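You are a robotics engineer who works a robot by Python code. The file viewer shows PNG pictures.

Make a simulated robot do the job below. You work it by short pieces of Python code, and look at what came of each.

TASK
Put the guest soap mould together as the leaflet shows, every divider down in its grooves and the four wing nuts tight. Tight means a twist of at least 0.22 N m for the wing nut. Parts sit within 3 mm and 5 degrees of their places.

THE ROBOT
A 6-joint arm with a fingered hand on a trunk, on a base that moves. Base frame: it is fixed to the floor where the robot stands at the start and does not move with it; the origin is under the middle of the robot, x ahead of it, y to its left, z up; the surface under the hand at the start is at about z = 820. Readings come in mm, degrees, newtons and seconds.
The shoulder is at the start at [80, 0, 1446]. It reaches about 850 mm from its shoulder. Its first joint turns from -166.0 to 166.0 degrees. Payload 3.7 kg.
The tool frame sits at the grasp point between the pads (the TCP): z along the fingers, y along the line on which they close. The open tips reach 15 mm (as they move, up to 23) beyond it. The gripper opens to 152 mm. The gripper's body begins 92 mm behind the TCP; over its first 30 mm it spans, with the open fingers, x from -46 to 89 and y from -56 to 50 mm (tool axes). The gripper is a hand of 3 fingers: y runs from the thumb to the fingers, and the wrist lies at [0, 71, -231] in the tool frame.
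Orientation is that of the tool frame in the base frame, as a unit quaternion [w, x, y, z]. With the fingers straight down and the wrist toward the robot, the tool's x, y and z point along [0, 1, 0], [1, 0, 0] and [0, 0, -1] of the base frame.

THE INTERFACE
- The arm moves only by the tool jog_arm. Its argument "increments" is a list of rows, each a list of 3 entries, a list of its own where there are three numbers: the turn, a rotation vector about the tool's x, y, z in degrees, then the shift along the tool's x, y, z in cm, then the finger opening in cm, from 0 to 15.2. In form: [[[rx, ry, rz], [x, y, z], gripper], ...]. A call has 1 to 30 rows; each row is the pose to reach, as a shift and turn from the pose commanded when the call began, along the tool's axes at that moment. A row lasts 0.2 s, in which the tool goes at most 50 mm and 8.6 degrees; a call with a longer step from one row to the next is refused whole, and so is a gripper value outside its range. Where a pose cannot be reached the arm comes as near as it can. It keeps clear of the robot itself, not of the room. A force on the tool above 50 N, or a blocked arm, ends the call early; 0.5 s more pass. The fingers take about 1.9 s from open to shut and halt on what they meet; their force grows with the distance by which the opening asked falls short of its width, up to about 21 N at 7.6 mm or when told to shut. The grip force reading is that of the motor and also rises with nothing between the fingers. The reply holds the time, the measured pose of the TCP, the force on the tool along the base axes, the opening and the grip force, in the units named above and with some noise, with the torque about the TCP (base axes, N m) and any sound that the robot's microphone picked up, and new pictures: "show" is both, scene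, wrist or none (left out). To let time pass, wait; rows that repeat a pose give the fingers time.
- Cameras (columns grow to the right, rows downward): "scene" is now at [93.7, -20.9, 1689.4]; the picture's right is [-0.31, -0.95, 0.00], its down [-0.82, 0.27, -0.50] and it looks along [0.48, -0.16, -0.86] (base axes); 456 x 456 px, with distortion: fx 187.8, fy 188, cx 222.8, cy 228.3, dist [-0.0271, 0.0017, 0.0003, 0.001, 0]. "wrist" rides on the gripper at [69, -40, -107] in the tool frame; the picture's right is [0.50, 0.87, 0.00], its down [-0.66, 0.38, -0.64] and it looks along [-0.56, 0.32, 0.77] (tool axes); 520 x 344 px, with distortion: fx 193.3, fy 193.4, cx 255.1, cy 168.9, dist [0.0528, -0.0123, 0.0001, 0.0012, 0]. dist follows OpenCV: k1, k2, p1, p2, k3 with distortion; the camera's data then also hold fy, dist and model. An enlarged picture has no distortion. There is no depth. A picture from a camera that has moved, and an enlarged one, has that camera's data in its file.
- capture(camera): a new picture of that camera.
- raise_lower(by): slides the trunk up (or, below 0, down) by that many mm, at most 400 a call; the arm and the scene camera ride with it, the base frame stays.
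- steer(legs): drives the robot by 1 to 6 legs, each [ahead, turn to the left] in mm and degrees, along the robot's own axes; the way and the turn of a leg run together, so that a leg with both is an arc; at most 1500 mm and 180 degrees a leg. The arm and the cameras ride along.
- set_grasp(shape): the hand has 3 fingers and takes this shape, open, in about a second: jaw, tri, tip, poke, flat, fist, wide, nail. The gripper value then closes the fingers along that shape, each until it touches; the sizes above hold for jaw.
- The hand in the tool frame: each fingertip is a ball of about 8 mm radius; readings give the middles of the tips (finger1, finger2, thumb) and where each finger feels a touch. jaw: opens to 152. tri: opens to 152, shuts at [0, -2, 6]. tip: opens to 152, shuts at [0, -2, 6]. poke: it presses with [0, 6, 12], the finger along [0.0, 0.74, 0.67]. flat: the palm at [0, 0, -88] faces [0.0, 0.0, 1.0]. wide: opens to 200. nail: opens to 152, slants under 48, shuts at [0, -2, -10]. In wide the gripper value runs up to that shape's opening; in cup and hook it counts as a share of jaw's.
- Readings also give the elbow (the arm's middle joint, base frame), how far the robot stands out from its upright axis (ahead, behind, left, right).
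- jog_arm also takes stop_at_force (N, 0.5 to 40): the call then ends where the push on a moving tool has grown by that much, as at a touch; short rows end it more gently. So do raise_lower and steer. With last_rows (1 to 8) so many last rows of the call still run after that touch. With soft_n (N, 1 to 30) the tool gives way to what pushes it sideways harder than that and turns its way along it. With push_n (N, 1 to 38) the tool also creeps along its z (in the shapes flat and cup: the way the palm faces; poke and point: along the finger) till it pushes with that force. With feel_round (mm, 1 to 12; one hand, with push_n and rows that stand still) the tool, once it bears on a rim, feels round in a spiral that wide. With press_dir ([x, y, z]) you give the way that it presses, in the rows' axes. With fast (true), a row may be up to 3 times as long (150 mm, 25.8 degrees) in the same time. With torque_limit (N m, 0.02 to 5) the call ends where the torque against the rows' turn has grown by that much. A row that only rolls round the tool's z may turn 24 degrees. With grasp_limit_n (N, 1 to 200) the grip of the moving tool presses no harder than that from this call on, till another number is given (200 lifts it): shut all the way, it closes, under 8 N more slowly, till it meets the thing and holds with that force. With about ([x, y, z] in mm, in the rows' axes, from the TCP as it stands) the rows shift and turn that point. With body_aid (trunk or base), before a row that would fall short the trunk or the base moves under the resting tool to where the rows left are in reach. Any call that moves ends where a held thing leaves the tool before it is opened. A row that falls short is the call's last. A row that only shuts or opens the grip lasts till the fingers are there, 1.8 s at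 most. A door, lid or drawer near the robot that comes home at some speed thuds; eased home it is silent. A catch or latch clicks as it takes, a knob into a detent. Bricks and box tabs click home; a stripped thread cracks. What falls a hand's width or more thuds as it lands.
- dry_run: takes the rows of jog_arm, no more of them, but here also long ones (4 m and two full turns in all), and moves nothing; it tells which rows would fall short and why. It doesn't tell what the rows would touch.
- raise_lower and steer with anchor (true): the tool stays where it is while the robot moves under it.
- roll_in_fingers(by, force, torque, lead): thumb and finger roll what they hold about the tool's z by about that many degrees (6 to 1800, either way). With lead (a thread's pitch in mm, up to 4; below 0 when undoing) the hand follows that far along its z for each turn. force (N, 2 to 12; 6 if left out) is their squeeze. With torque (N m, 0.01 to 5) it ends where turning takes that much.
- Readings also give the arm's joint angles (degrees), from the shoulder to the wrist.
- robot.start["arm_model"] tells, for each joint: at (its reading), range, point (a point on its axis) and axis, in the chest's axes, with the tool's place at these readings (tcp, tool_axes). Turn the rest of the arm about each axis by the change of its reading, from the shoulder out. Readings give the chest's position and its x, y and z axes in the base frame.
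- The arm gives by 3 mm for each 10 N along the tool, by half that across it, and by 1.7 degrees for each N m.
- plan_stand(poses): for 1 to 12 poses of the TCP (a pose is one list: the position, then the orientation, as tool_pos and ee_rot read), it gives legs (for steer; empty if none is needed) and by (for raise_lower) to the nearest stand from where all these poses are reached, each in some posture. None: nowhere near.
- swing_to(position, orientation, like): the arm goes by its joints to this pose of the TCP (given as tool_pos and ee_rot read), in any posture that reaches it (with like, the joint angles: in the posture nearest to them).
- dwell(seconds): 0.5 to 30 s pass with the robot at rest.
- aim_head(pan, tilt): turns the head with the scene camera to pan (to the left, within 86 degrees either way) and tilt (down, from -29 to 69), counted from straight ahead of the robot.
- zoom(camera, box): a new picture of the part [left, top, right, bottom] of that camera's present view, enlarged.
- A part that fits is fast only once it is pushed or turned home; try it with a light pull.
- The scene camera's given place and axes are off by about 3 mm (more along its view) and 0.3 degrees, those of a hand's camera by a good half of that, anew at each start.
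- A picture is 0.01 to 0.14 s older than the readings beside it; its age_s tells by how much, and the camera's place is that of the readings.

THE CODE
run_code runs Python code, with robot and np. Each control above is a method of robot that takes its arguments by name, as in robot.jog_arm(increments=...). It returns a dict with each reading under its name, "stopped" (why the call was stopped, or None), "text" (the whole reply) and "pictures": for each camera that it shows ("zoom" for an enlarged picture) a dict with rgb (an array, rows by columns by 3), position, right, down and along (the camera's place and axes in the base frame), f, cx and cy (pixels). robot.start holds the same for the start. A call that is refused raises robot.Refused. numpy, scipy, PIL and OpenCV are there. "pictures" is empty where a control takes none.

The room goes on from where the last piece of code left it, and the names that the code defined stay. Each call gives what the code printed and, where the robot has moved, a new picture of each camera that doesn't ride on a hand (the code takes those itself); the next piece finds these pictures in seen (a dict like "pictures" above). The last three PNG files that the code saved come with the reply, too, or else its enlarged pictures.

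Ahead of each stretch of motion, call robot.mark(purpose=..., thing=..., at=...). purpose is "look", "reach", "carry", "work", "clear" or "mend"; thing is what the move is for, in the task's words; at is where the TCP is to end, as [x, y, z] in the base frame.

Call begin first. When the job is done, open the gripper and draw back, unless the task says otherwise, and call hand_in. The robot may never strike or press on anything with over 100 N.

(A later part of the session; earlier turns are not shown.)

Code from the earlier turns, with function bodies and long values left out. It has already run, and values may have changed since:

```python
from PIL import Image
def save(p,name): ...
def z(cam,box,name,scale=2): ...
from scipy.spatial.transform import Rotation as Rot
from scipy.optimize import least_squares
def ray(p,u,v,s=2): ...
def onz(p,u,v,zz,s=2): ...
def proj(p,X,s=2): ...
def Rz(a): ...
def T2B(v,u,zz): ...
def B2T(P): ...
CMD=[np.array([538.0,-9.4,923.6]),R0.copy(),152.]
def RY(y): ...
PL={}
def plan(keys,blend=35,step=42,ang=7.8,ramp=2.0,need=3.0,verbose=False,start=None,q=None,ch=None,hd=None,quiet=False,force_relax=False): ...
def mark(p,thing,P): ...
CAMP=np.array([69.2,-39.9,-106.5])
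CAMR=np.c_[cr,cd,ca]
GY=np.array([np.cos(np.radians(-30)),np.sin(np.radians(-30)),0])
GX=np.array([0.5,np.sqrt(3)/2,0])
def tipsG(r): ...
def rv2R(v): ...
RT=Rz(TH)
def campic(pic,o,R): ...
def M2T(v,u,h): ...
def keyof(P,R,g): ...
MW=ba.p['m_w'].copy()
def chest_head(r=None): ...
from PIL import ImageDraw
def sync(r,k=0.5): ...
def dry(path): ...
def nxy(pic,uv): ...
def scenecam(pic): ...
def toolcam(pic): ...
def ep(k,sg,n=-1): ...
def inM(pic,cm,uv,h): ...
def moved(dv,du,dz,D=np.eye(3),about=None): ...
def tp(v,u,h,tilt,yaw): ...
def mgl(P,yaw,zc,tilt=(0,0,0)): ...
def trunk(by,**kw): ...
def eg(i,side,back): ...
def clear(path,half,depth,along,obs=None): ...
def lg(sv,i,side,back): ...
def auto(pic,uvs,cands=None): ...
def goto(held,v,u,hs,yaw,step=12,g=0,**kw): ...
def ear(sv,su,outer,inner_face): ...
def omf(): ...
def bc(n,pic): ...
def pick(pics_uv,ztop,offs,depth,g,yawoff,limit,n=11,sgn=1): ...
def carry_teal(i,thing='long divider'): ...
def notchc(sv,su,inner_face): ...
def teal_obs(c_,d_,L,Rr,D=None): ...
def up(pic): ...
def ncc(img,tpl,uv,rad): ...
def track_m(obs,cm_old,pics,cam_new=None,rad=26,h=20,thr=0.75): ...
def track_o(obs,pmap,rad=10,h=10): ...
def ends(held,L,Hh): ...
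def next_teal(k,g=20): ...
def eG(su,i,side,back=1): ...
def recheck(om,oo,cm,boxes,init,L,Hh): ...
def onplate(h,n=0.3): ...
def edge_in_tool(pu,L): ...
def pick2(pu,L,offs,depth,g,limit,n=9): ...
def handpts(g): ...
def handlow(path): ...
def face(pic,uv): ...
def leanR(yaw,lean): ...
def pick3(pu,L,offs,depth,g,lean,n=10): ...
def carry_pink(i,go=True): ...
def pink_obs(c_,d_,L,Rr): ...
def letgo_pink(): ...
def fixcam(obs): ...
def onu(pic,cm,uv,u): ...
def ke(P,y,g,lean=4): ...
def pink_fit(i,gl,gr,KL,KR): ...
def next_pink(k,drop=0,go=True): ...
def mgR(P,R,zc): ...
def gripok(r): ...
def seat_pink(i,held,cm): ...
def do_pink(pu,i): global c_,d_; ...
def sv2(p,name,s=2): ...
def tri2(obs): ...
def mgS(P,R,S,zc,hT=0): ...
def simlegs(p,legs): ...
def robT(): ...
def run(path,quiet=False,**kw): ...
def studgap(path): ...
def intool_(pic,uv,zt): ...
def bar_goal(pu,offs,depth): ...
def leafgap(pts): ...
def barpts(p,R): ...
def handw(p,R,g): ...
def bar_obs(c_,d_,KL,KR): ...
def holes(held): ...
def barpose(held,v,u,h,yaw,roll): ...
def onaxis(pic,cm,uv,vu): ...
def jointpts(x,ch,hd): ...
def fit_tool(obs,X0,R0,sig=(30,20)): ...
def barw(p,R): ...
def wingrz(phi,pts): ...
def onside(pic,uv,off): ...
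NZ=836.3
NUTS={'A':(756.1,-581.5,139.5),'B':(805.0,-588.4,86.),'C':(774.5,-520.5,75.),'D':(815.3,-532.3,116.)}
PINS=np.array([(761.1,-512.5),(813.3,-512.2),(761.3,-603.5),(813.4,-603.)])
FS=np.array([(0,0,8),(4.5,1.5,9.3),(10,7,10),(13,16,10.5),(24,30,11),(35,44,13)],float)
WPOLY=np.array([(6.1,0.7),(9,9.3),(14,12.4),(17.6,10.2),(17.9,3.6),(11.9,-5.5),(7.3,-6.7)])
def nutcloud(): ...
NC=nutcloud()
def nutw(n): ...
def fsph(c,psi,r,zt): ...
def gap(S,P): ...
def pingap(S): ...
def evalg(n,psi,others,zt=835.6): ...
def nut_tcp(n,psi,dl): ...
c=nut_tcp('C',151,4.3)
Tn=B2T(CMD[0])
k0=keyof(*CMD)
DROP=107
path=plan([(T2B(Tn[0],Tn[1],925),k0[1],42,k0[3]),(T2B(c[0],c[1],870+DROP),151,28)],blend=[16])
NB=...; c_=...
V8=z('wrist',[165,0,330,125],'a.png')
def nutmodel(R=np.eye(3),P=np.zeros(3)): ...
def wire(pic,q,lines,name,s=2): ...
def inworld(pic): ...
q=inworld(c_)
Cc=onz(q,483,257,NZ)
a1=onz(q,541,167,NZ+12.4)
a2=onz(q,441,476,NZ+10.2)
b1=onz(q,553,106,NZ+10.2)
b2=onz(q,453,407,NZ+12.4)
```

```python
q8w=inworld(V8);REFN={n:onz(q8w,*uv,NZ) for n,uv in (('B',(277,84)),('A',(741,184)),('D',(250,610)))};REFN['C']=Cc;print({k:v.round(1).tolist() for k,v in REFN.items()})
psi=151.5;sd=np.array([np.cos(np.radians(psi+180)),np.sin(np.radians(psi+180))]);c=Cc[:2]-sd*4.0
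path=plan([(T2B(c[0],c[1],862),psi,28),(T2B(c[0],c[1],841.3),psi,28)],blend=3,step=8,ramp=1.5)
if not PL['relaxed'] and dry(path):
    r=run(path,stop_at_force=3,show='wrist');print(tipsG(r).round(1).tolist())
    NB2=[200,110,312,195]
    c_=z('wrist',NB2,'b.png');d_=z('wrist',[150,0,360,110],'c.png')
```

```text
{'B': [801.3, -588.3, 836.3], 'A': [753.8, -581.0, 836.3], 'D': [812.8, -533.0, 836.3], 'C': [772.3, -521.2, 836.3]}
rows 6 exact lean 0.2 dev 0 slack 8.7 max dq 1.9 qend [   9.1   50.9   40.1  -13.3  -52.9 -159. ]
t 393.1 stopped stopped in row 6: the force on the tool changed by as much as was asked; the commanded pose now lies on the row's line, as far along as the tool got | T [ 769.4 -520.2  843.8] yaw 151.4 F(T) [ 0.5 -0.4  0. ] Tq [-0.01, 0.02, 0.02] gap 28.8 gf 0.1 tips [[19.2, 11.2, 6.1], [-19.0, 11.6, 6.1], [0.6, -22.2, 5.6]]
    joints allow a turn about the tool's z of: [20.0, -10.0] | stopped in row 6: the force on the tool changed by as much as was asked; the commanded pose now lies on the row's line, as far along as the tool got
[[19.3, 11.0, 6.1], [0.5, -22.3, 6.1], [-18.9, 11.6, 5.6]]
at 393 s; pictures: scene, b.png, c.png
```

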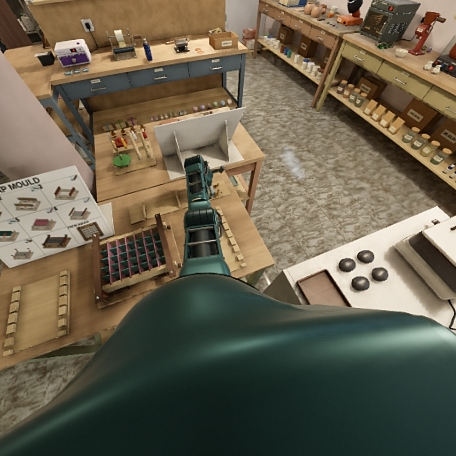

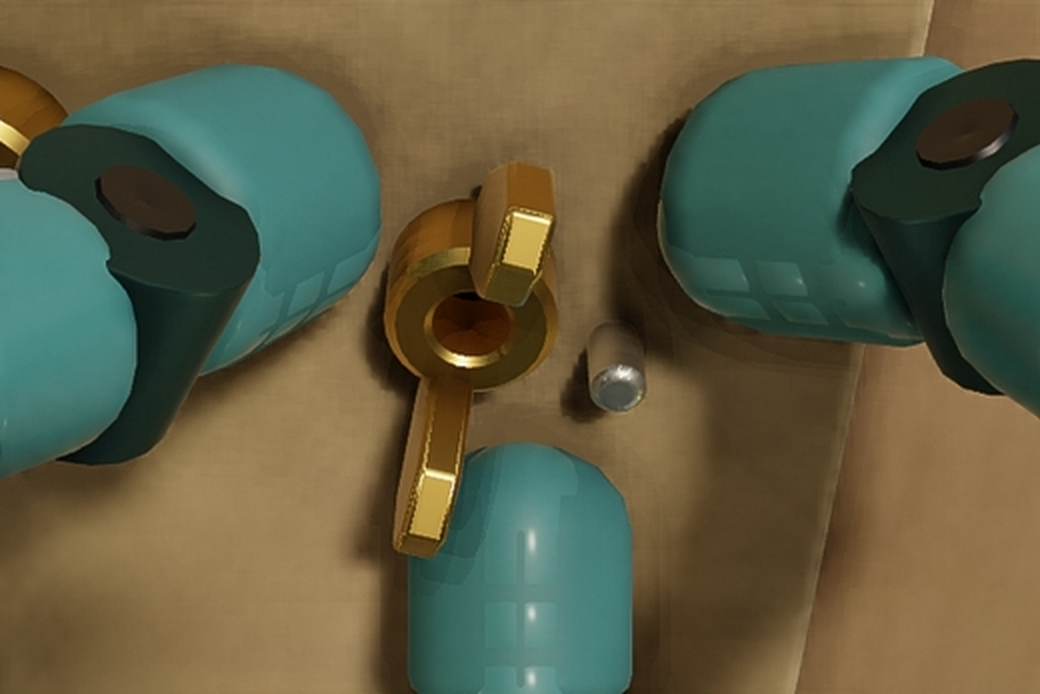

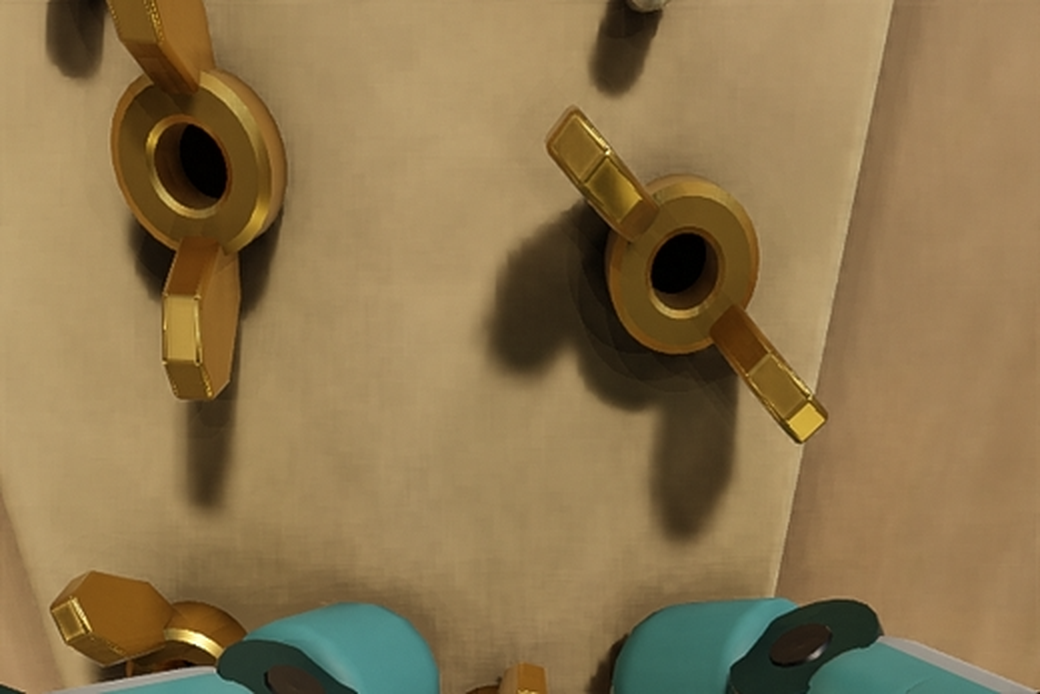

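```python
def toolpose_from(obs,P0,R0):
    """tool pose (table frame) from known points seen by the wrist camera"""
    o,Rc=CAMP+CAMR@MW[:3],CAMR@rv2R(MW[3:])
    def f(x):
        P=P0+x[:3];R=rv2R(x[3:])@R0;out=[x[:3]/4,x[3:]/0.25]
        for pic,X,uv in obs:
            xy,w=nxy(pic,uv);Y=(R@Rc).T@(np.array(X)-P-R@o);out.append((Y[:2]/Y[2]-xy)*w)
        return np.concatenate(out)
    s=least_squares(f,np.zeros(6));print('shift',s.x.round(2).tolist(),'res',s.fun[6:].round(1).tolist());return P0+s.x[:3],rv2R(s.x[3:])@R0
P_,R_=toolpose_from([(d_,REFN['B'],(185,166)),(d_,REFN['A'],(682,271)),(c_,REFN['C'],(470,329))],B2T(CMD[0]),RT.T@CMD[1])
print(P_,'nut in tool',R_.T@(REFN['C']-P_))
o,Rc=CAMP+CAMR@MW[:3],CAMR@rv2R(MW[3:]);wire(c_,campic(c_,P_+R_@o,R_@Rc),nutmodel(Rz(76),REFN['C']),'b.png')
```

```text
shift [-0.97, 0.46, -1.29, 0.16, 0.02, -0.27] res [0.9, 0.5, 0.3, -1.0, -1.1, 0.5]
[ 768.4 -519.7  842.5] nut in tool [-0.6 -4.1  6.2]
at 393 s; pictures: b.png
```

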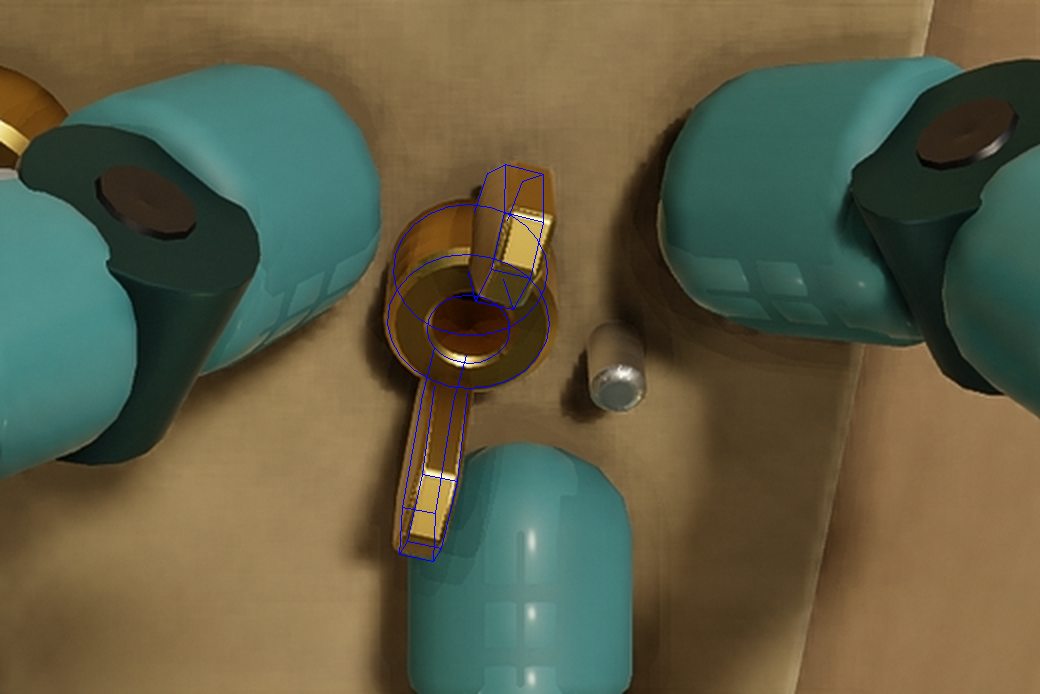

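```python
P=CMD[0]+[0,0,-0.8];PL['slack']=0
r=run([(P,CMD[1].copy(),0.)]*10,show='wrist');print(tipsG(r).round(1).tolist(),r['touch'])
c_=z('wrist',NB2,'b.png')
```

```text
t 395.6 stopped None | T [ 769.1 -519.9  842.6] yaw 151.5 F(T) [ 0.8 -0.1  2. ] Tq [-0.01, -0.04, -0.02] gap 13.0 gf 20.8 tips [[8.2, 4.6, 3.9], [-11.7, 6.0, 5.5], [0.4, -14.4, 5.8]]
    mean force: [0.38, 0.14, 2.35] | touch: [[3.3, 2.2, 3.5], [-7.8, 3.8, 4.7], [-0.6, -9.7, 6.0]] | joints allow a turn about the tool's z of: [30.0, -10.0]
[[8.1, 4.8, 3.9], [-0.7, -13.1, 5.5], [-12.3, 7.5, 5.8]] [[3.3, 2.2, 3.5], [-7.8, 3.8, 4.7], [-0.6, -9.7, 6.0]]
at 396 s; pictures: scene, b.png
```

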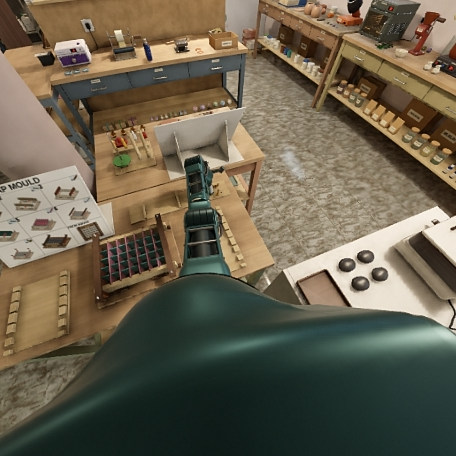

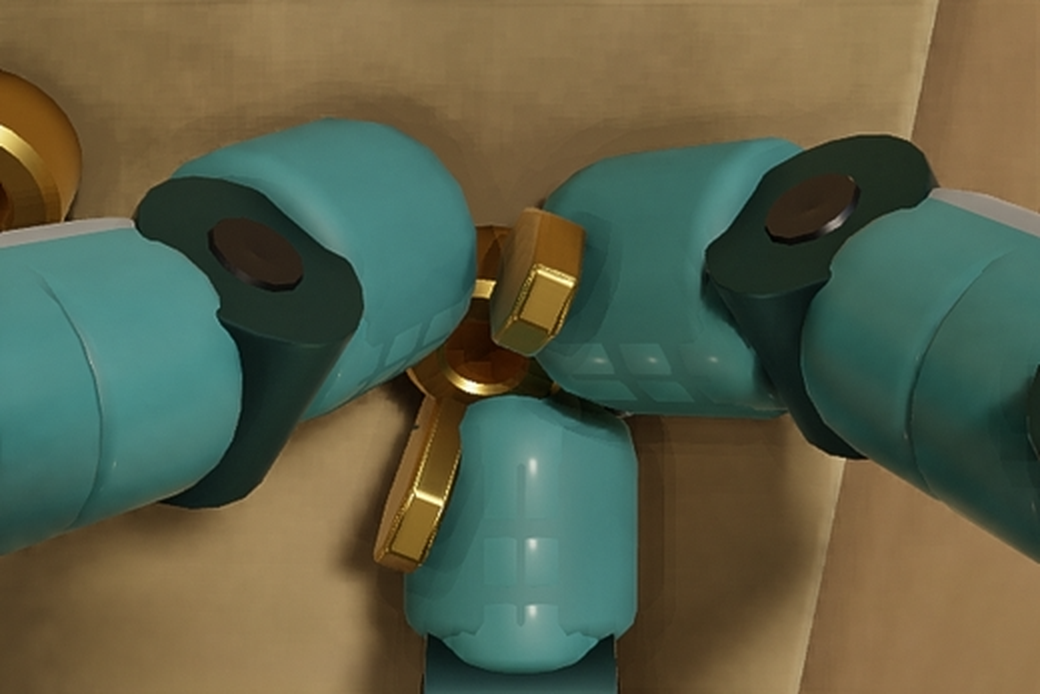

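```python
mark('carry','wing nut',T2B(680,-294,920))
path=plan([keyof(CMD[0]+[0,0,16],CMD[1],0)],step=7,ramp=1.2)
r=run(path,show='wrist');print(tipsG(r).round(1).tolist())
NB3=[222,130,292,182]
c_=z('wrist',NB3,'b.png')
```

```text
rows 4 exact lean 0.3 dev 0 slack 8.9 max dq 1.6 qend [   9.1   50.6   44.5  -12.9  -56.8 -160.1]
t 396.9 stopped None | T [ 766.5 -520.5  857.9] yaw 151.4 F(T) [-0.1  0.6 -0.1] Tq [0.05, 0.0, 0.0] gap 12.5 gf 20.7 tips [[8.2, 4.6, 3.9], [-10.3, 6.5, 5.3], [0.4, -14.4, 5.8]]
    touch: [[3.6, 2.1, 3.9], [-7.8, 2.8, 4.8], [-1.6, -8.9, 5.0]] | joints allow a turn about the tool's z of: [30.0, 0.0]
[[8.1, 4.8, 3.9], [0.5, -12.2, 5.3], [-12.3, 7.5, 5.8]]
at 397 s; pictures: scene, b.png
```

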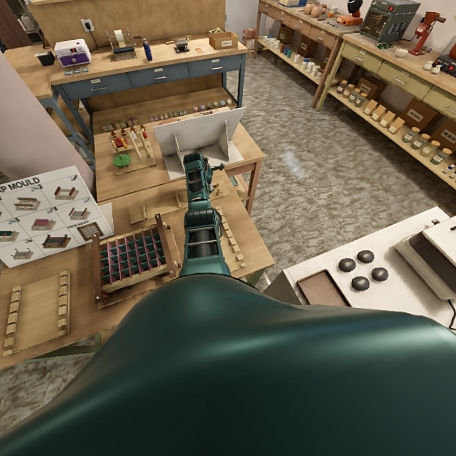

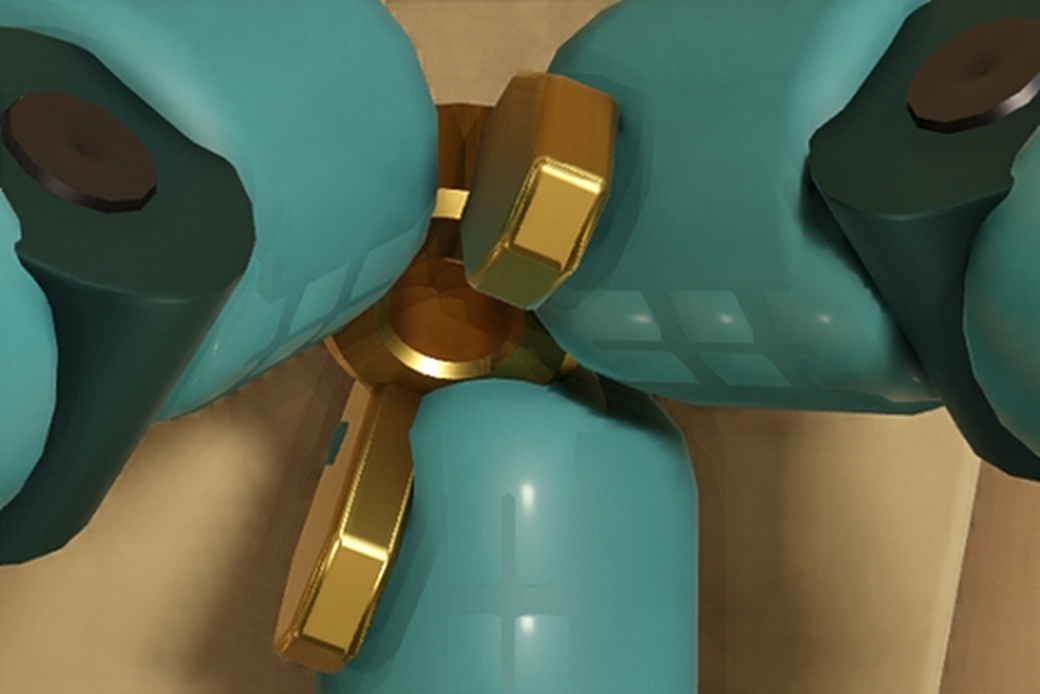

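```python
NP={'c':(0,0,0),'no':(17.6,0,10.2),'na':(14,0,12.4),'ni':(9,0,9.3),'nl':(17.9,0,3.6),'fo':(-17.6,0,10.2),'fa':(-14,0,12.4),'fi':(-9,0,9.3),'fl':(-17.9,0,3.6)}
def nut_in_tool(pic,K,ang,name='b.png',z0=6.0):
    d=np.cos(np.radians(ang))*GY+np.sin(np.radians(ang))*GX;R0_=np.c_[d,np.cross([0,0,-1],d),[0,0,-1]]
    P,R=fit_tool([(pic,NP[k],uv) for k,uv in K.items()],np.array([0,0,z0]),R0_,sig=(np.array([8,8,1.0]),20))
    print('hub top in tool',P.round(2).tolist(),'axis',(-R[:,2]).round(3).tolist(),'tilt %.1f'%np.degrees(np.arccos(-R[2,2])))
    wire(pic,toolcam(pic),nutmodel(R,P),name);return P,R
Pn,Rn=nut_in_tool(c_,{'c':(453,319),'no':(572,168),'na':(541,262),'ni':(500,297),'nl':(582,85),'fi':(365,546),'fa':(325,645),'fo':(311,662)},20)
```

```text
in G [-2.35, -0.89, 5.95] rot about GX,GY,z [1.27, -5.29, 2.74] rms 1.73
hub top in tool [-1.95, -1.59, 5.95] axis [0.064, 0.07, 0.995] tilt 5.4
at 397 s; pictures: b.png
```

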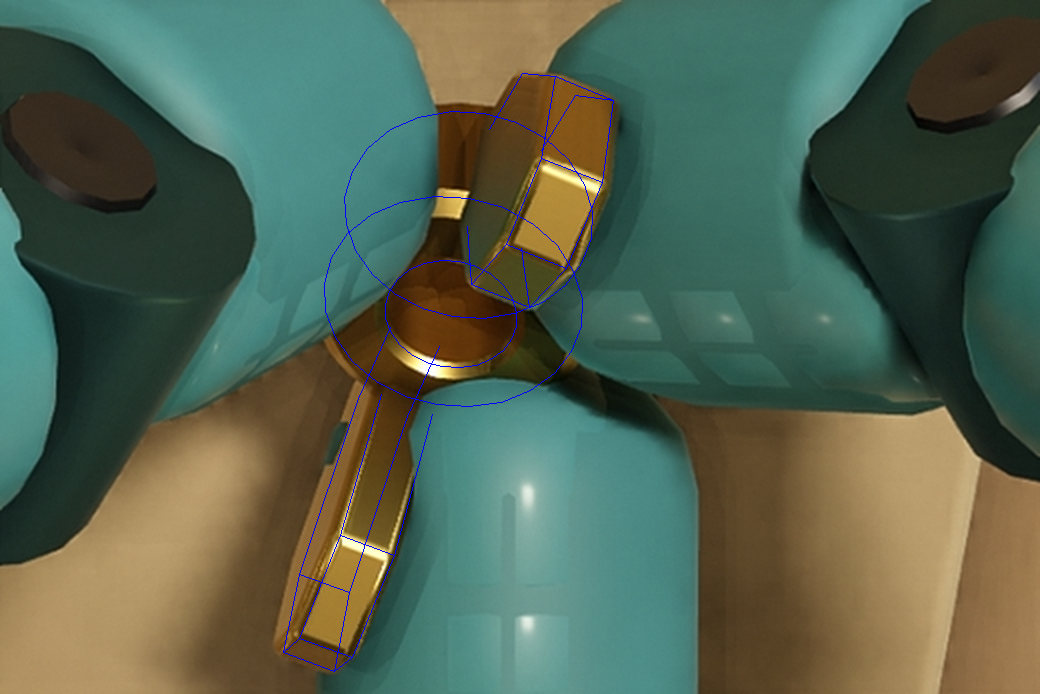

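```python
nb2=z('wrist',NB2,'n.png');nb1=z('wrist',NB,'n.png')
Kt={'c':(470,329),'no':(533,209),'na':(519,266),'ni':(503,299),'nl':(531,167),'fi':(440,472),'fa':(423,536),'fo':(417,548)}
Kh={'c':(483,257),'no':(553,106),'na':(541,167),'ni':(520,209),'nl':(551,66),'fi':(453,407),'fa':(441,476),'fo':(428,497)}
def nut_fit(pic,K,ang,z0,sz):
    d=np.cos(np.radians(ang))*GY+np.sin(np.radians(ang))*GX;R0_=np.c_[d,np.cross([0,0,-1],d),[0,0,-1]]
    return fit_tool([(pic,NP[k],uv) for k,uv in K.items()],np.array([0,0,z0]),R0_,sig=(np.array([8,8,sz]),20))
Kn={'c':(453,319),'no':(572,168),'na':(541,262),'ni':(500,297),'nl':(582,85),'fi':(365,546),'fa':(325,645),'fo':(311,662)}
print('tray');P,R=nut_fit(nb2,Kt,15,6.2,10);print(P)
print('held');P,R=nut_fit(c_,Kn,20,6.2,10);print(P)
# where the same features lie on the upright nut
qt=toolcam(nb2);P0_=np.array([-0.6,-4.1,6.2]);d=np.cos(np.radians(15.5))*GY+np.sin(np.radians(15.5))*GX;R0_=np.c_[d,np.cross([0,0,-1],d),[0,0,-1]]
for k,uv in Kt.items(): print(k,(proj(qt,P0_+R0_@np.array(NP[k]))[0]-uv).round(0).tolist(),end=' ')
```

```text
tray
in G [-3.8, -0.59, 9.64] rot about GX,GY,z [-2.4, 0.84, 1.85] rms 0.92
[-2.4 -3.   9.6]
held
in G [-2.35, -0.87, 5.93] rot about GX,GY,z [1.29, -5.3, 2.74] rms 1.73
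[-1.9 -1.6  5.9]
c [-2.0, 1.0] no [-8.0, 10.0] na [-7.0, 9.0] ni [-8.0, 7.0] nl [-5.0, 4.0] fi [-1.0, 6.0] fa [1.0, 10.0] fo [-2.0, 10.0]
at 397 s; pictures: n.png
```

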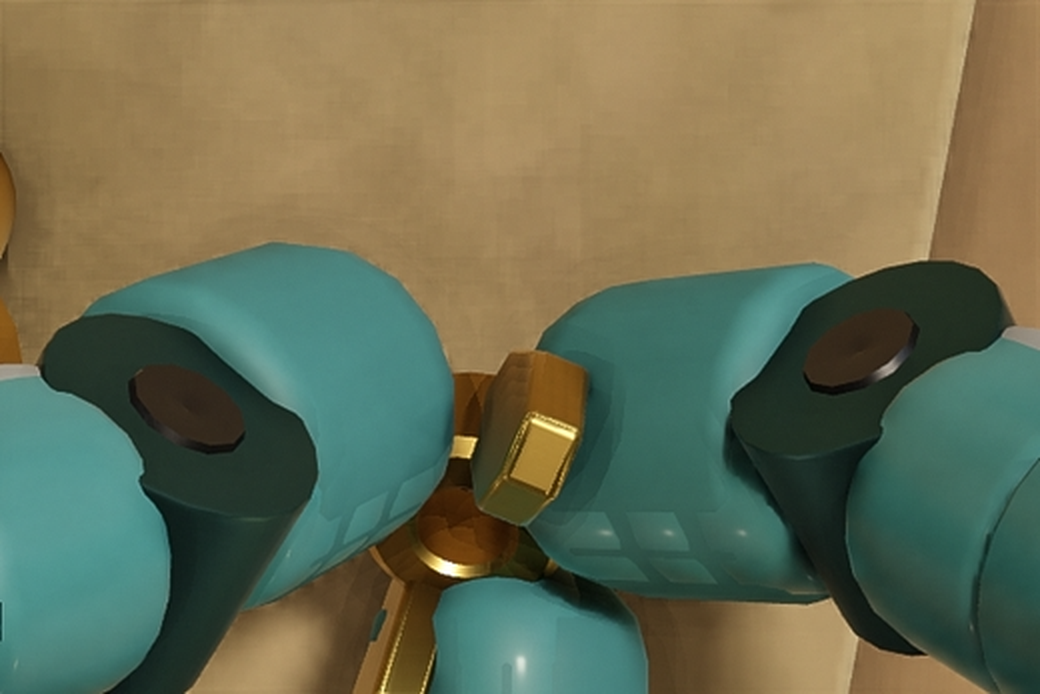

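```python
qh=toolcam(nb1);o,d=ray(qh,*Kh['c']);Ph=o+d*(35.7-o[2])/d[2]
o,d=ray(qt,*Kt['c']);Pt=o+d*(6.2-o[2])/d[2]
def frame(ang): d=np.cos(np.radians(ang))*GY+np.sin(np.radians(ang))*GX;return np.c_[d,np.cross([0,0,-1],d),[0,0,-1]]
def f(x):
    out=[]
    for q,K,P,a in ((qt,Kt,Pt,x[8]),(qh,Kh,Ph,x[9])):
        for k,uv in K.items():
            if k=='c': continue
            j='oail'.index(k[1]);X=np.array([x[2*j]*(1 if k[0]=='n' else -1),0,x[2*j+1]]);out.append(proj(q,P+frame(a)@X)[0]-uv)
    return np.r_[np.concatenate(out),(x[6:8]-[17.9,2.8])*5]
s=least_squares(f,[17.6,10.2,14,12.4,9,9.3,17.9,3.6,15.5,15]);print(s.x.round(2).tolist(),s.fun.round(0).tolist())
for j,k in enumerate('oail'): NP['n'+k]=(s.x[2*j],0,s.x[2*j+1]);NP['f'+k]=(-s.x[2*j],0,s.x[2*j+1])
print('tray');P,R=nut_fit(nb2,Kt,15,6.2,10)
print('held');P,R=nut_fit(c_,Kn,20,6.2,10)
print('held, prior');Pn,Rn=nut_fit(c_,Kn,20,6.2,0.3);print(Pn,-Rn[:,2])
```

```text
[17.6, 9.23, 13.94, 11.5, 9.05, 8.68, 17.8, 2.9, 16.54, 16.37] [-2.0, 2.0, -2.0, 3.0, -4.0, 1.0, 1.0, -0.0, -1.0, 1.0, 0.0, 0.0, -3.0, 1.0, -2.0, -2.0, -5.0, -3.0, -4.0, -2.0, -1.0, -0.0, -2.0, -0.0, -7.0, -1.0, -5.0, -2.0, -0.0, 1.0]
tray
in G [-3.73, 0.96, 7.13] rot about GX,GY,z [-0.83, 0.84, 1.63] rms 0.65
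held
in G [-2.34, 1.05, 2.96] rot about GX,GY,z [3.0, -5.53, 2.38] rms 1.46
held, prior
in G [-2.51, -0.62, 5.02] rot about GX,GY,z [1.96, -4.62, 2.74] rms 1.86
[-1.8 -1.9  5. ] [0.1 0.1 1. ]
at 397 s; pictures: none, as the robot has not moved
```

```python
Pn,Rn=nut_fit(c_,Kn,20,3.8,0.5);HH=9.4
def nutpose(X,psi,Pn_=None,Rn_=None):
    """tool pose (base frame) with the held nut upright and the middle of its underside at X (table frame)"""
    Pn_=Pn if Pn_ is None else Pn_;ax=-(Rn if Rn_ is None else Rn_)[:,2]
    c=np.cross(ax,[0,0,1]);Q=Rot.from_rotvec(c/np.linalg.norm(c)*np.arccos(ax[2])).as_matrix();R=RY(psi)@Q
    return T2B(*X)-R@(Pn_+ax*HH),R
def nkey(X,psi,g=0):
    P,R=nutpose(X,psi);rv=np.degrees(Rot.from_matrix(R@RY(psi).T).as_rotvec());return (P,psi+rv[2],g,tuple(rv[:2]))
STUD={(sv,su):M2T(sv*124.7,su*124.3,67.5) for sv in (1,-1) for su in (1,-1)};FR=STUD[(1,-1)]
for zc in (1350,1380,1400): print(zc,[mgR(B2T(nutpose(FR,p)[0]),nutpose(FR,p)[1],zc) for p in (178,174,150,120,100,80,70,60,50)])
r=trunk(92)
if r['grip_force']>10:
    path=plan([nkey(FR+[0,0,30],173),nkey(FR+[0,0,20],173)],blend=[8],step=34,ramp=2);print(handlow(path))
    if not PL['relaxed'] and dry(path):
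        r=run(path,show='wrist');sync(r);print(tipsG(r).round(1).tolist(),r['joint angles'])
        save(r['pictures']['wrist'],'a.png');c_=z('wrist',NB3,'b.png');d_=z('wrist',[200,70,312,160],'c.png')
```

```text
in G [-2.38, 0.7, 3.39] rot about GX,GY,z [2.8, -5.31, 2.45] rms 1.48
1350 [(3, 91), (8, 91), (33, 88), (21, 78), (11, 67), (2, 53), (0, 45), (-1, 34), 'far']
1380 [(4, 87), (8, 87), (36, 84), (25, 73), (15, 62), (7, 46), (5, 36), 'far', 'far']
1400 [(4, 83), (9, 83), (38, 80), (28, 69), (18, 57), (11, 40), (6, 25), 'far', 'far']
t 398.6 stopped None | T [ 768.4 -519.5  948.6] yaw 151.3 F(T) [-0.  -1.   0.3] Tq [-0.01, -0.03, 0.02] gap 12.3 gf 21.0 tips [[8.1, 5.0, 3.9], [-10.3, 6.5, 5.3], [0.4, -14.4, 5.8]]
    touch: [[3.9, 1.5, 5.0], [-8.4, 3.4, 5.3], [-1.0, -9.2, 5.1]]
chest 1290.8 -> 1383.3
rows 10 exact lean 6.0 dev 0 slack 5.1 max dq 8.3 qend [ -12.1   24.6   89.7   -7.9  -71.4 -162.3]
[935, 935, 935, 934, 934, 933, 933, 932, 929, 922]
t 401.1 stopped None | T [ 676.7 -294.   935.3] yaw 172.7 F(T) [-0.6  0.2 -0.1] Tq [0.05, -0.07, -0.06] gap 12.2 gf 21.3 tips [[9.2, 5.8, 5.0], [-11.3, 5.7, 4.8], [0.7, -13.1, 6.1]]
    touch: [[3.5, 2.7, 4.7], [-8.2, 2.7, 4.7], [-0.8, -9.4, 5.2]] | joints allow a turn about the tool's z of: [100.0, 0.0]
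sync [array([ 676.7, -294. ,  935.3]), array([ 677.2, -293.1,  935. ])] err [-0.3  0.4 -2.9] [0.21, -0.03, -0.11]
[[9.6, 5.1, 5.0], [-0.7, -12.6, 4.8], [-11.0, 7.2, 6.1]] [-12.1, 24.4, 0.0, 89.4, -7.8, -71.0, -162.1]
at 401 s; pictures: scene, a.png, b.png, c.png
```

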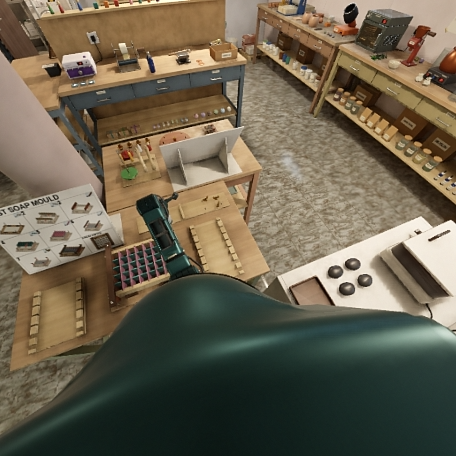

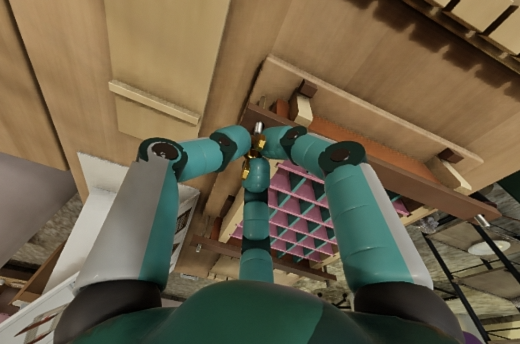

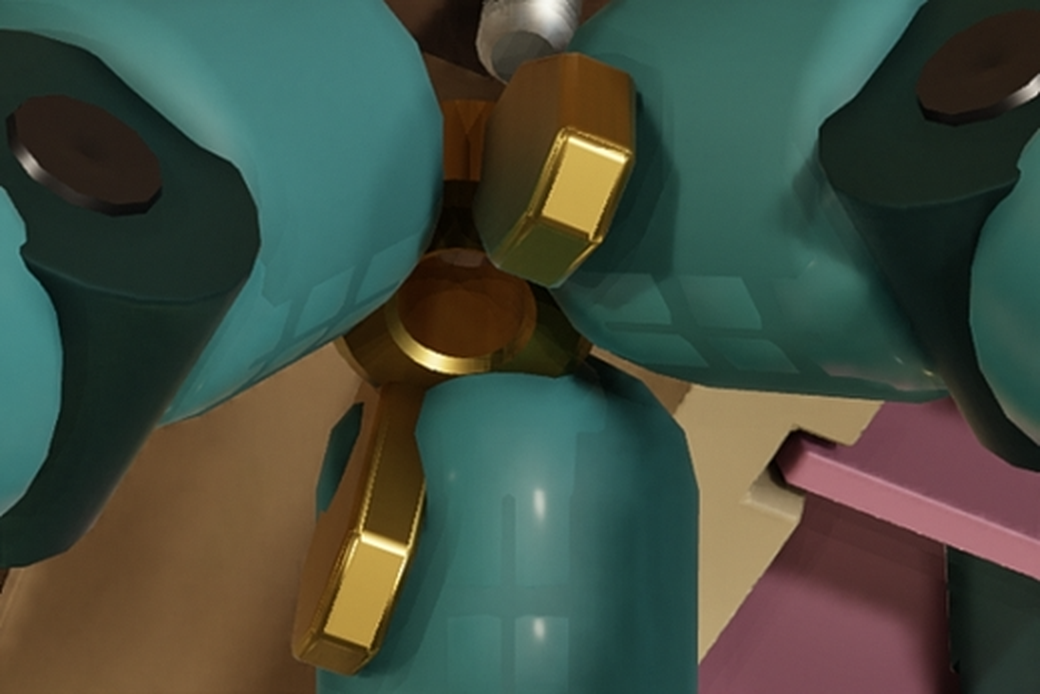

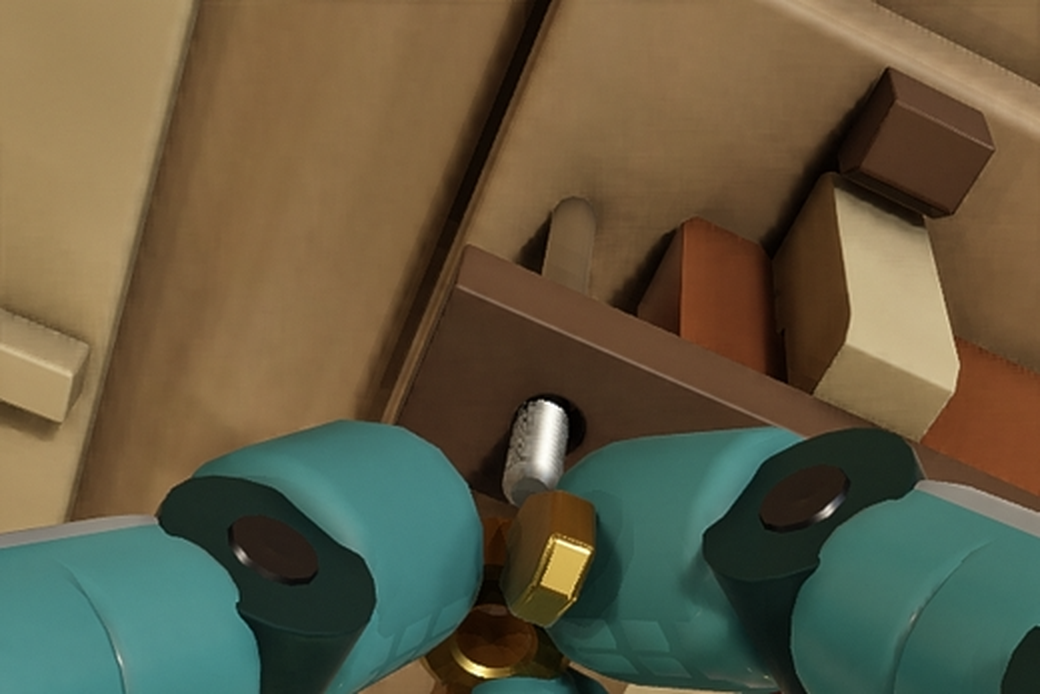

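```python
import inspect
c_=z('wrist',NB3,'c.png');d_=z('wrist',[200,70,312,160],'d.png')
r=robot.capture(camera='wrist');w_=r['pictures']['wrist']
Image.fromarray(np.asarray(w_['rgb']).astype('uint8')).resize((1040,688),Image.LANCZOS).save('w.png')
print(c_['rgb'].shape,d_['rgb'].shape)
```

```text
(347, 520, 3) (347, 520, 3)
at 401 s; pictures: c.png, d.png, w.png
```

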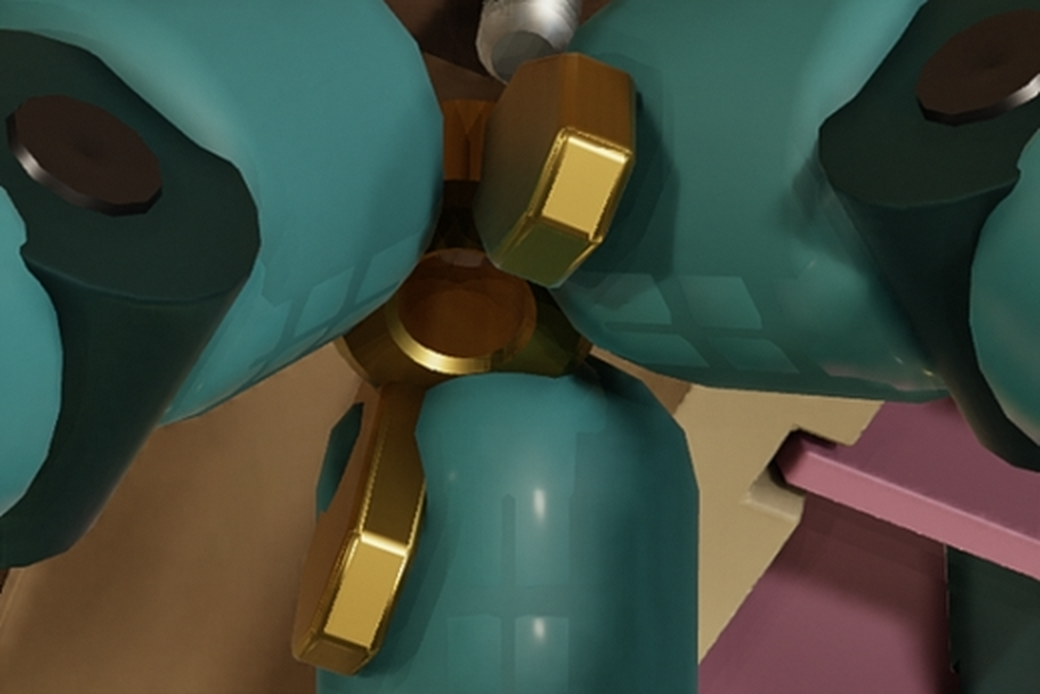

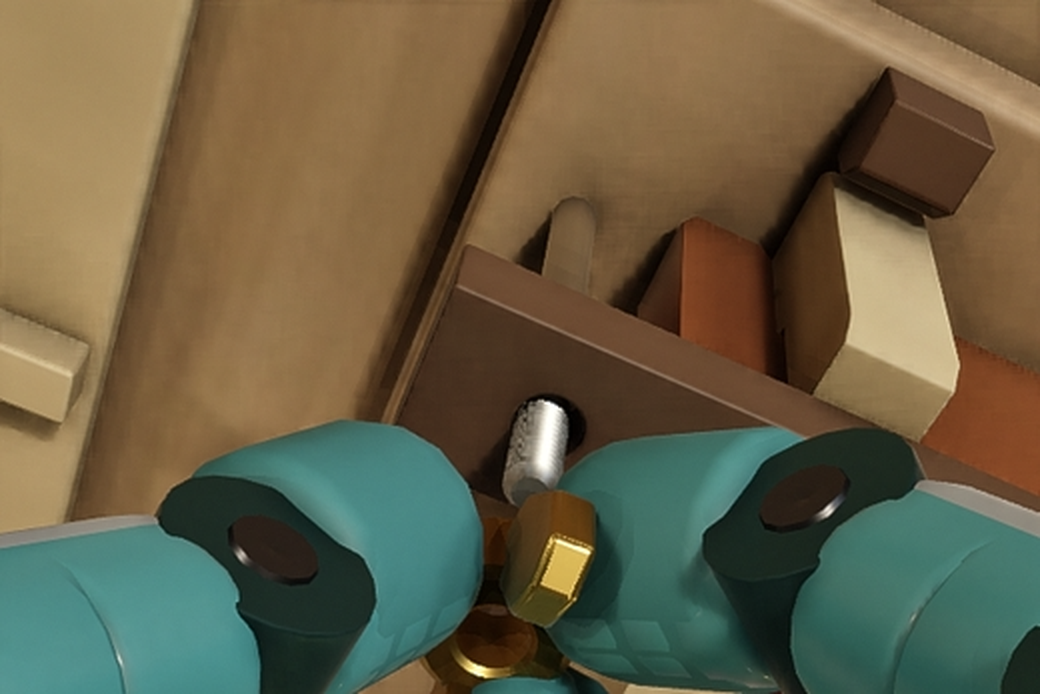

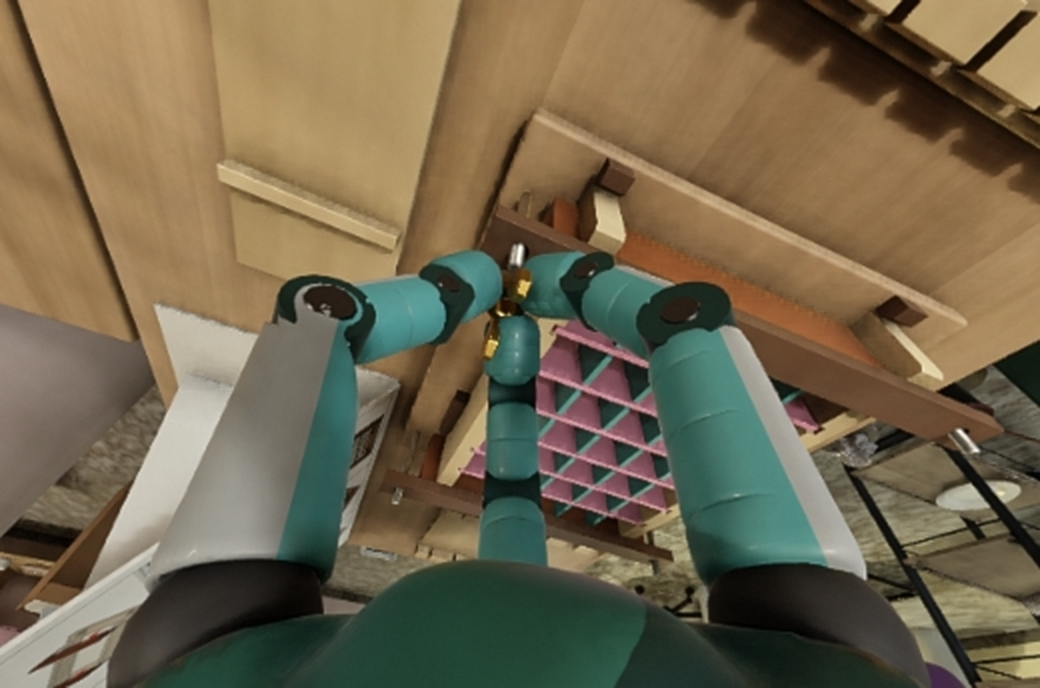

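```python
K={'c':(461,311),'no':(603,137),'na':(570,234),'ni':(520,275),'nl':(607,62),'fi':(383,539),'fa':(347,643),'fo':(331,665)}
print(np.degrees(np.arctan2(Rn[:,0]@GX,Rn[:,0]@GY)))
ang0=np.degrees(np.arctan2(Rn[:,0]@GX,Rn[:,0]@GY))
res=nut_fit(c_,K,ang0,3.4,0.7)
print(res)
e_=z('wrist',[455,195,520,238],'e.png');f_=z('wrist',[160,222,240,275],'f.png')
wire(c_,toolcam(c_),nutmodel(res[1],res[0]),'c.png')
```

```text
22.29722481341535
in G [-1.75, 1.41, 3.15] rot about GX,GY,z [0.3, -2.06, 0.59] rms 1.94
(array([ 0.3, -2.2,  3.1]), array([[ 1. , -0.1, -0. ],
       [-0.1, -1. , -0. ],
       [-0. ,  0. , -1. ]]))
at 401 s; pictures: e.png, f.png, c.png
```

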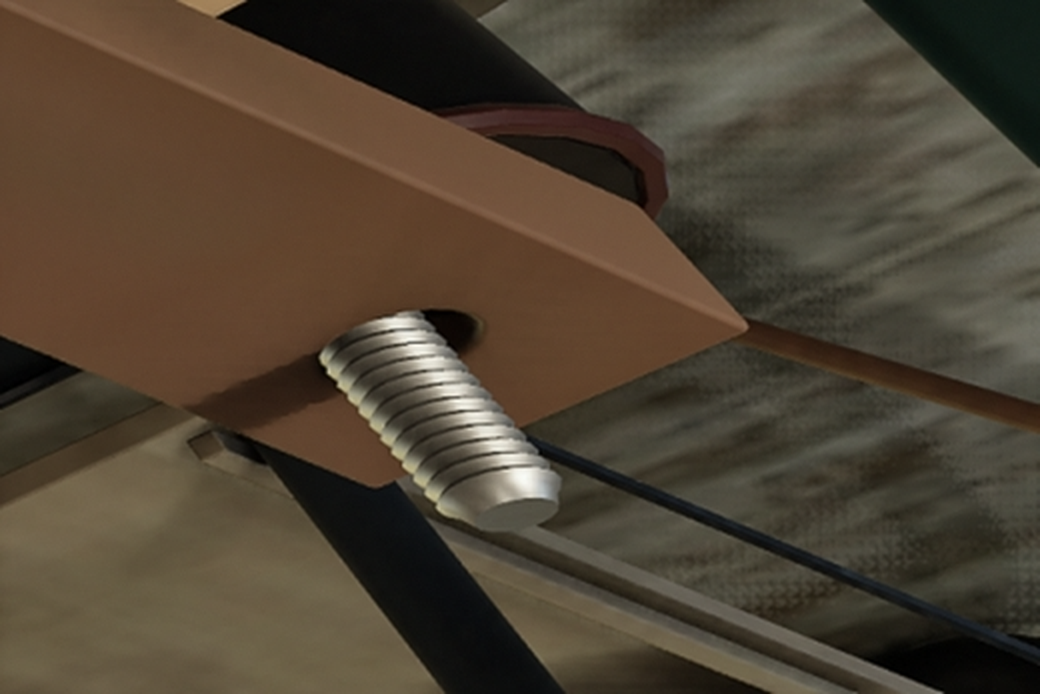

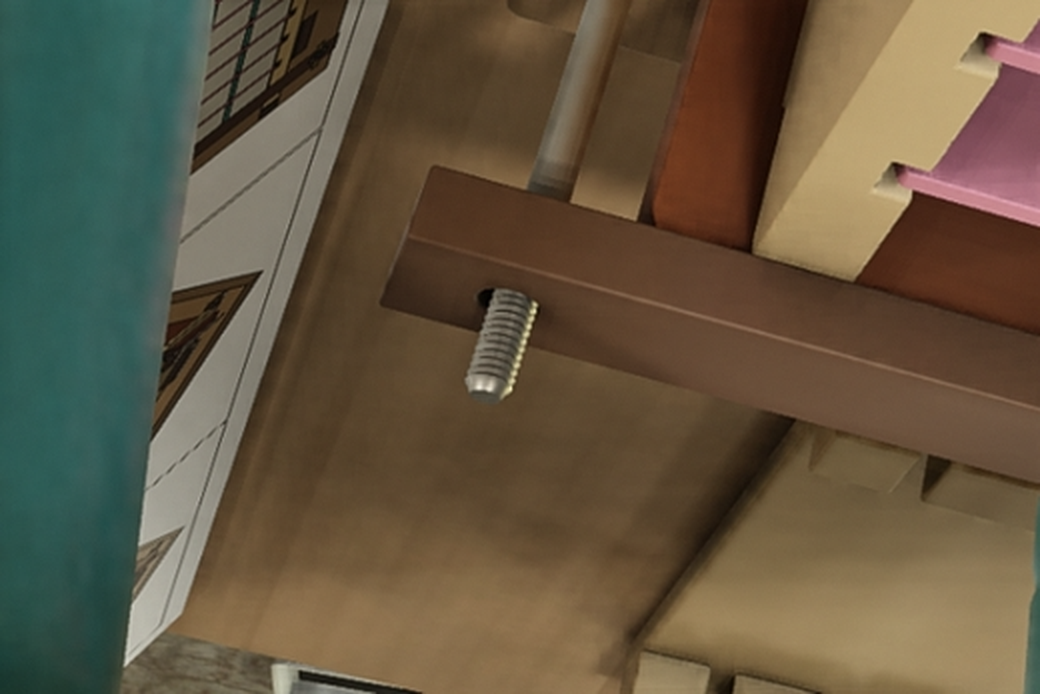

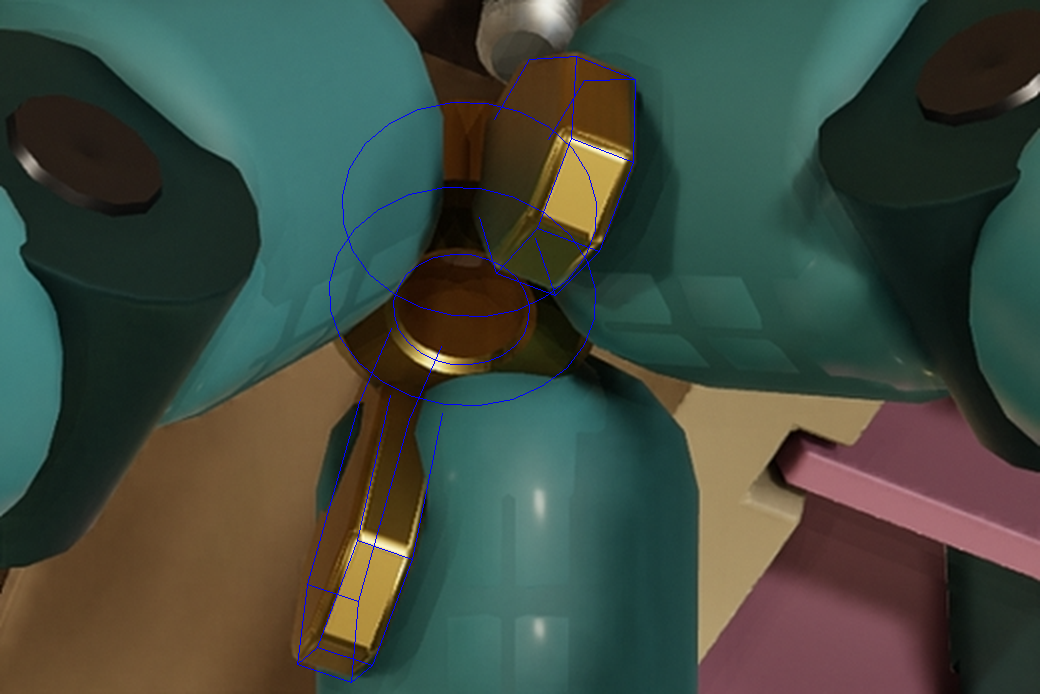

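```python
Pn,Rn=res
q=inworld(c_)
for nm,pic,uv in (('FR',c_,(521,57)),('NR',e_,(513,514)),('FL',f_,(486,397))):
    o,d=ray(inworld(pic),*uv);S={'FR':STUD[(1,-1)],'NR':STUD[(-1,-1)],'FL':STUD[(1,1)]}[nm]
    t=(S-o)@d;print(nm,'miss',np.round(o+t*d-S,2).tolist(),'dist',round(t),'dir',np.round(d,2).tolist())
# mould pose in the tool frame
Rg=CMD[1].T@RT;Pg=CMD[1].T@(T2B(*STUD[(1,-1)])-CMD[0])
S0=STUD[(1,-1)]
obs=[(c_,(0,0,0),(521,57)),(e_,STUD[(-1,-1)]-S0,(513,514)),(f_,STUD[(1,1)]-S0,(486,397)),(d_,(0,0,-67.5),(573,216))]
Ps,Rs=fit_tool(obs,Pg,Rg,sig=(4,0.7))
print('guess',Pg,'fit',Ps.round(2).tolist())
ub=Pn-Rn[:,2]*HH
print('stud minus nut underside (table axes)',(Rs.T@(Ps-ub)).round(2).tolist(),' by CMD',(Rg.T@(Pg-ub)).round(2).tolist())
print('nut axis in table',(Rs.T@Rn[:,2]).round(3).tolist())
for ob in obs: print(proj(toolcam(ob[0]),Ps+Rs@np.array(ob[1],float)).round(1).tolist(),ob[2])
```

```text
FR miss [-1.94, 0.97, 0.95] dist 156 dir [-0.15, 0.53, -0.84]
NR miss [-0.82, 0.51, 2.02] dist 311 dir [-0.87, 0.26, -0.42]
FL miss [-2.31, 0.31, 1.21] dist 356 dir [-0.07, 0.93, -0.37]
in G [1.5, 0.54, 30.3] rot about GX,GY,z [-0.07, -0.13, -0.04] rms 0.69
guess [ 2.1 -1.  31.2] fit [1.22, 1.03, 30.3]
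stud minus nut underside (table axes) [-1.78, 1.16, -17.89]  by CMD [0.13, 0.11, -18.71]
nut axis in table [-0.039, -0.063, 0.997]
[[520.9, 57.0]] (521, 57)
[[513.4, 513.5]] (513, 514)
[[484.7, 396.3]] (486, 397)
[[573.7, 218.3]] (573, 216)
at 401 s; pictures: none, as the robot has not moved
```

```python
OFF=np.array([-1.9,1.05,0.8]);SX=STUD[(1,-1)]+OFF
k=nkey(SX+[0,0,3],173)
print(k,mgR(B2T(k[0]),nutpose(SX+[0,0,3],173)[1],1383))
for ps in (173,150,120,100,90,80,70): 
    P,R=nutpose(SX+[0,0,-2],ps);print(ps,mgR(B2T(P),R,1383))
p=plan([k],step=4,ang=1.5,need=1)
if not PL['relaxed']:
    mark('carry','wing nut',k[0]);r=run(p,stop_at_force=4)
    c_=z('wrist',NB3,'c.png');d_=z('wrist',[200,70,312,160],'d.png')
```

```text
(array([ 644.7, -355.3,  921.8]), np.float64(173.0), 0, (np.float64(0.8991332222941534), np.float64(-1.877844545999103))) (10, 85)
173 (10, 84)
150 (36, 79)
120 (24, 67)
100 (15, 56)
90 (11, 48)
80 (9, 40)
70 (8, 28)
rows 6 exact lean 5.8 dev 0 slack 8.9 max dq 1.2 qend [ -14.1   25.7   85.   -11.7  -70.6 -161.4]
t 402.8 stopped None | T [ 675.1 -292.8  921.4] yaw 172.9 F(T) [ 0.5  0.7 -0.6] Tq [0.01, 0.02, 0.0] gap 12.3 gf 21.1 tips [[9.2, 5.8, 5.0], [-11.3, 5.7, 4.8], [0.7, -13.1, 6.1]]
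    touch: [[5.3, 2.3, 5.9], [-7.4, 3.0, 5.1], [-1.2, -9.1, 5.0]] | joints allow a turn about the tool's z of: [130.0, 0.0]
at 403 s; pictures: scene, c.png, d.png
```

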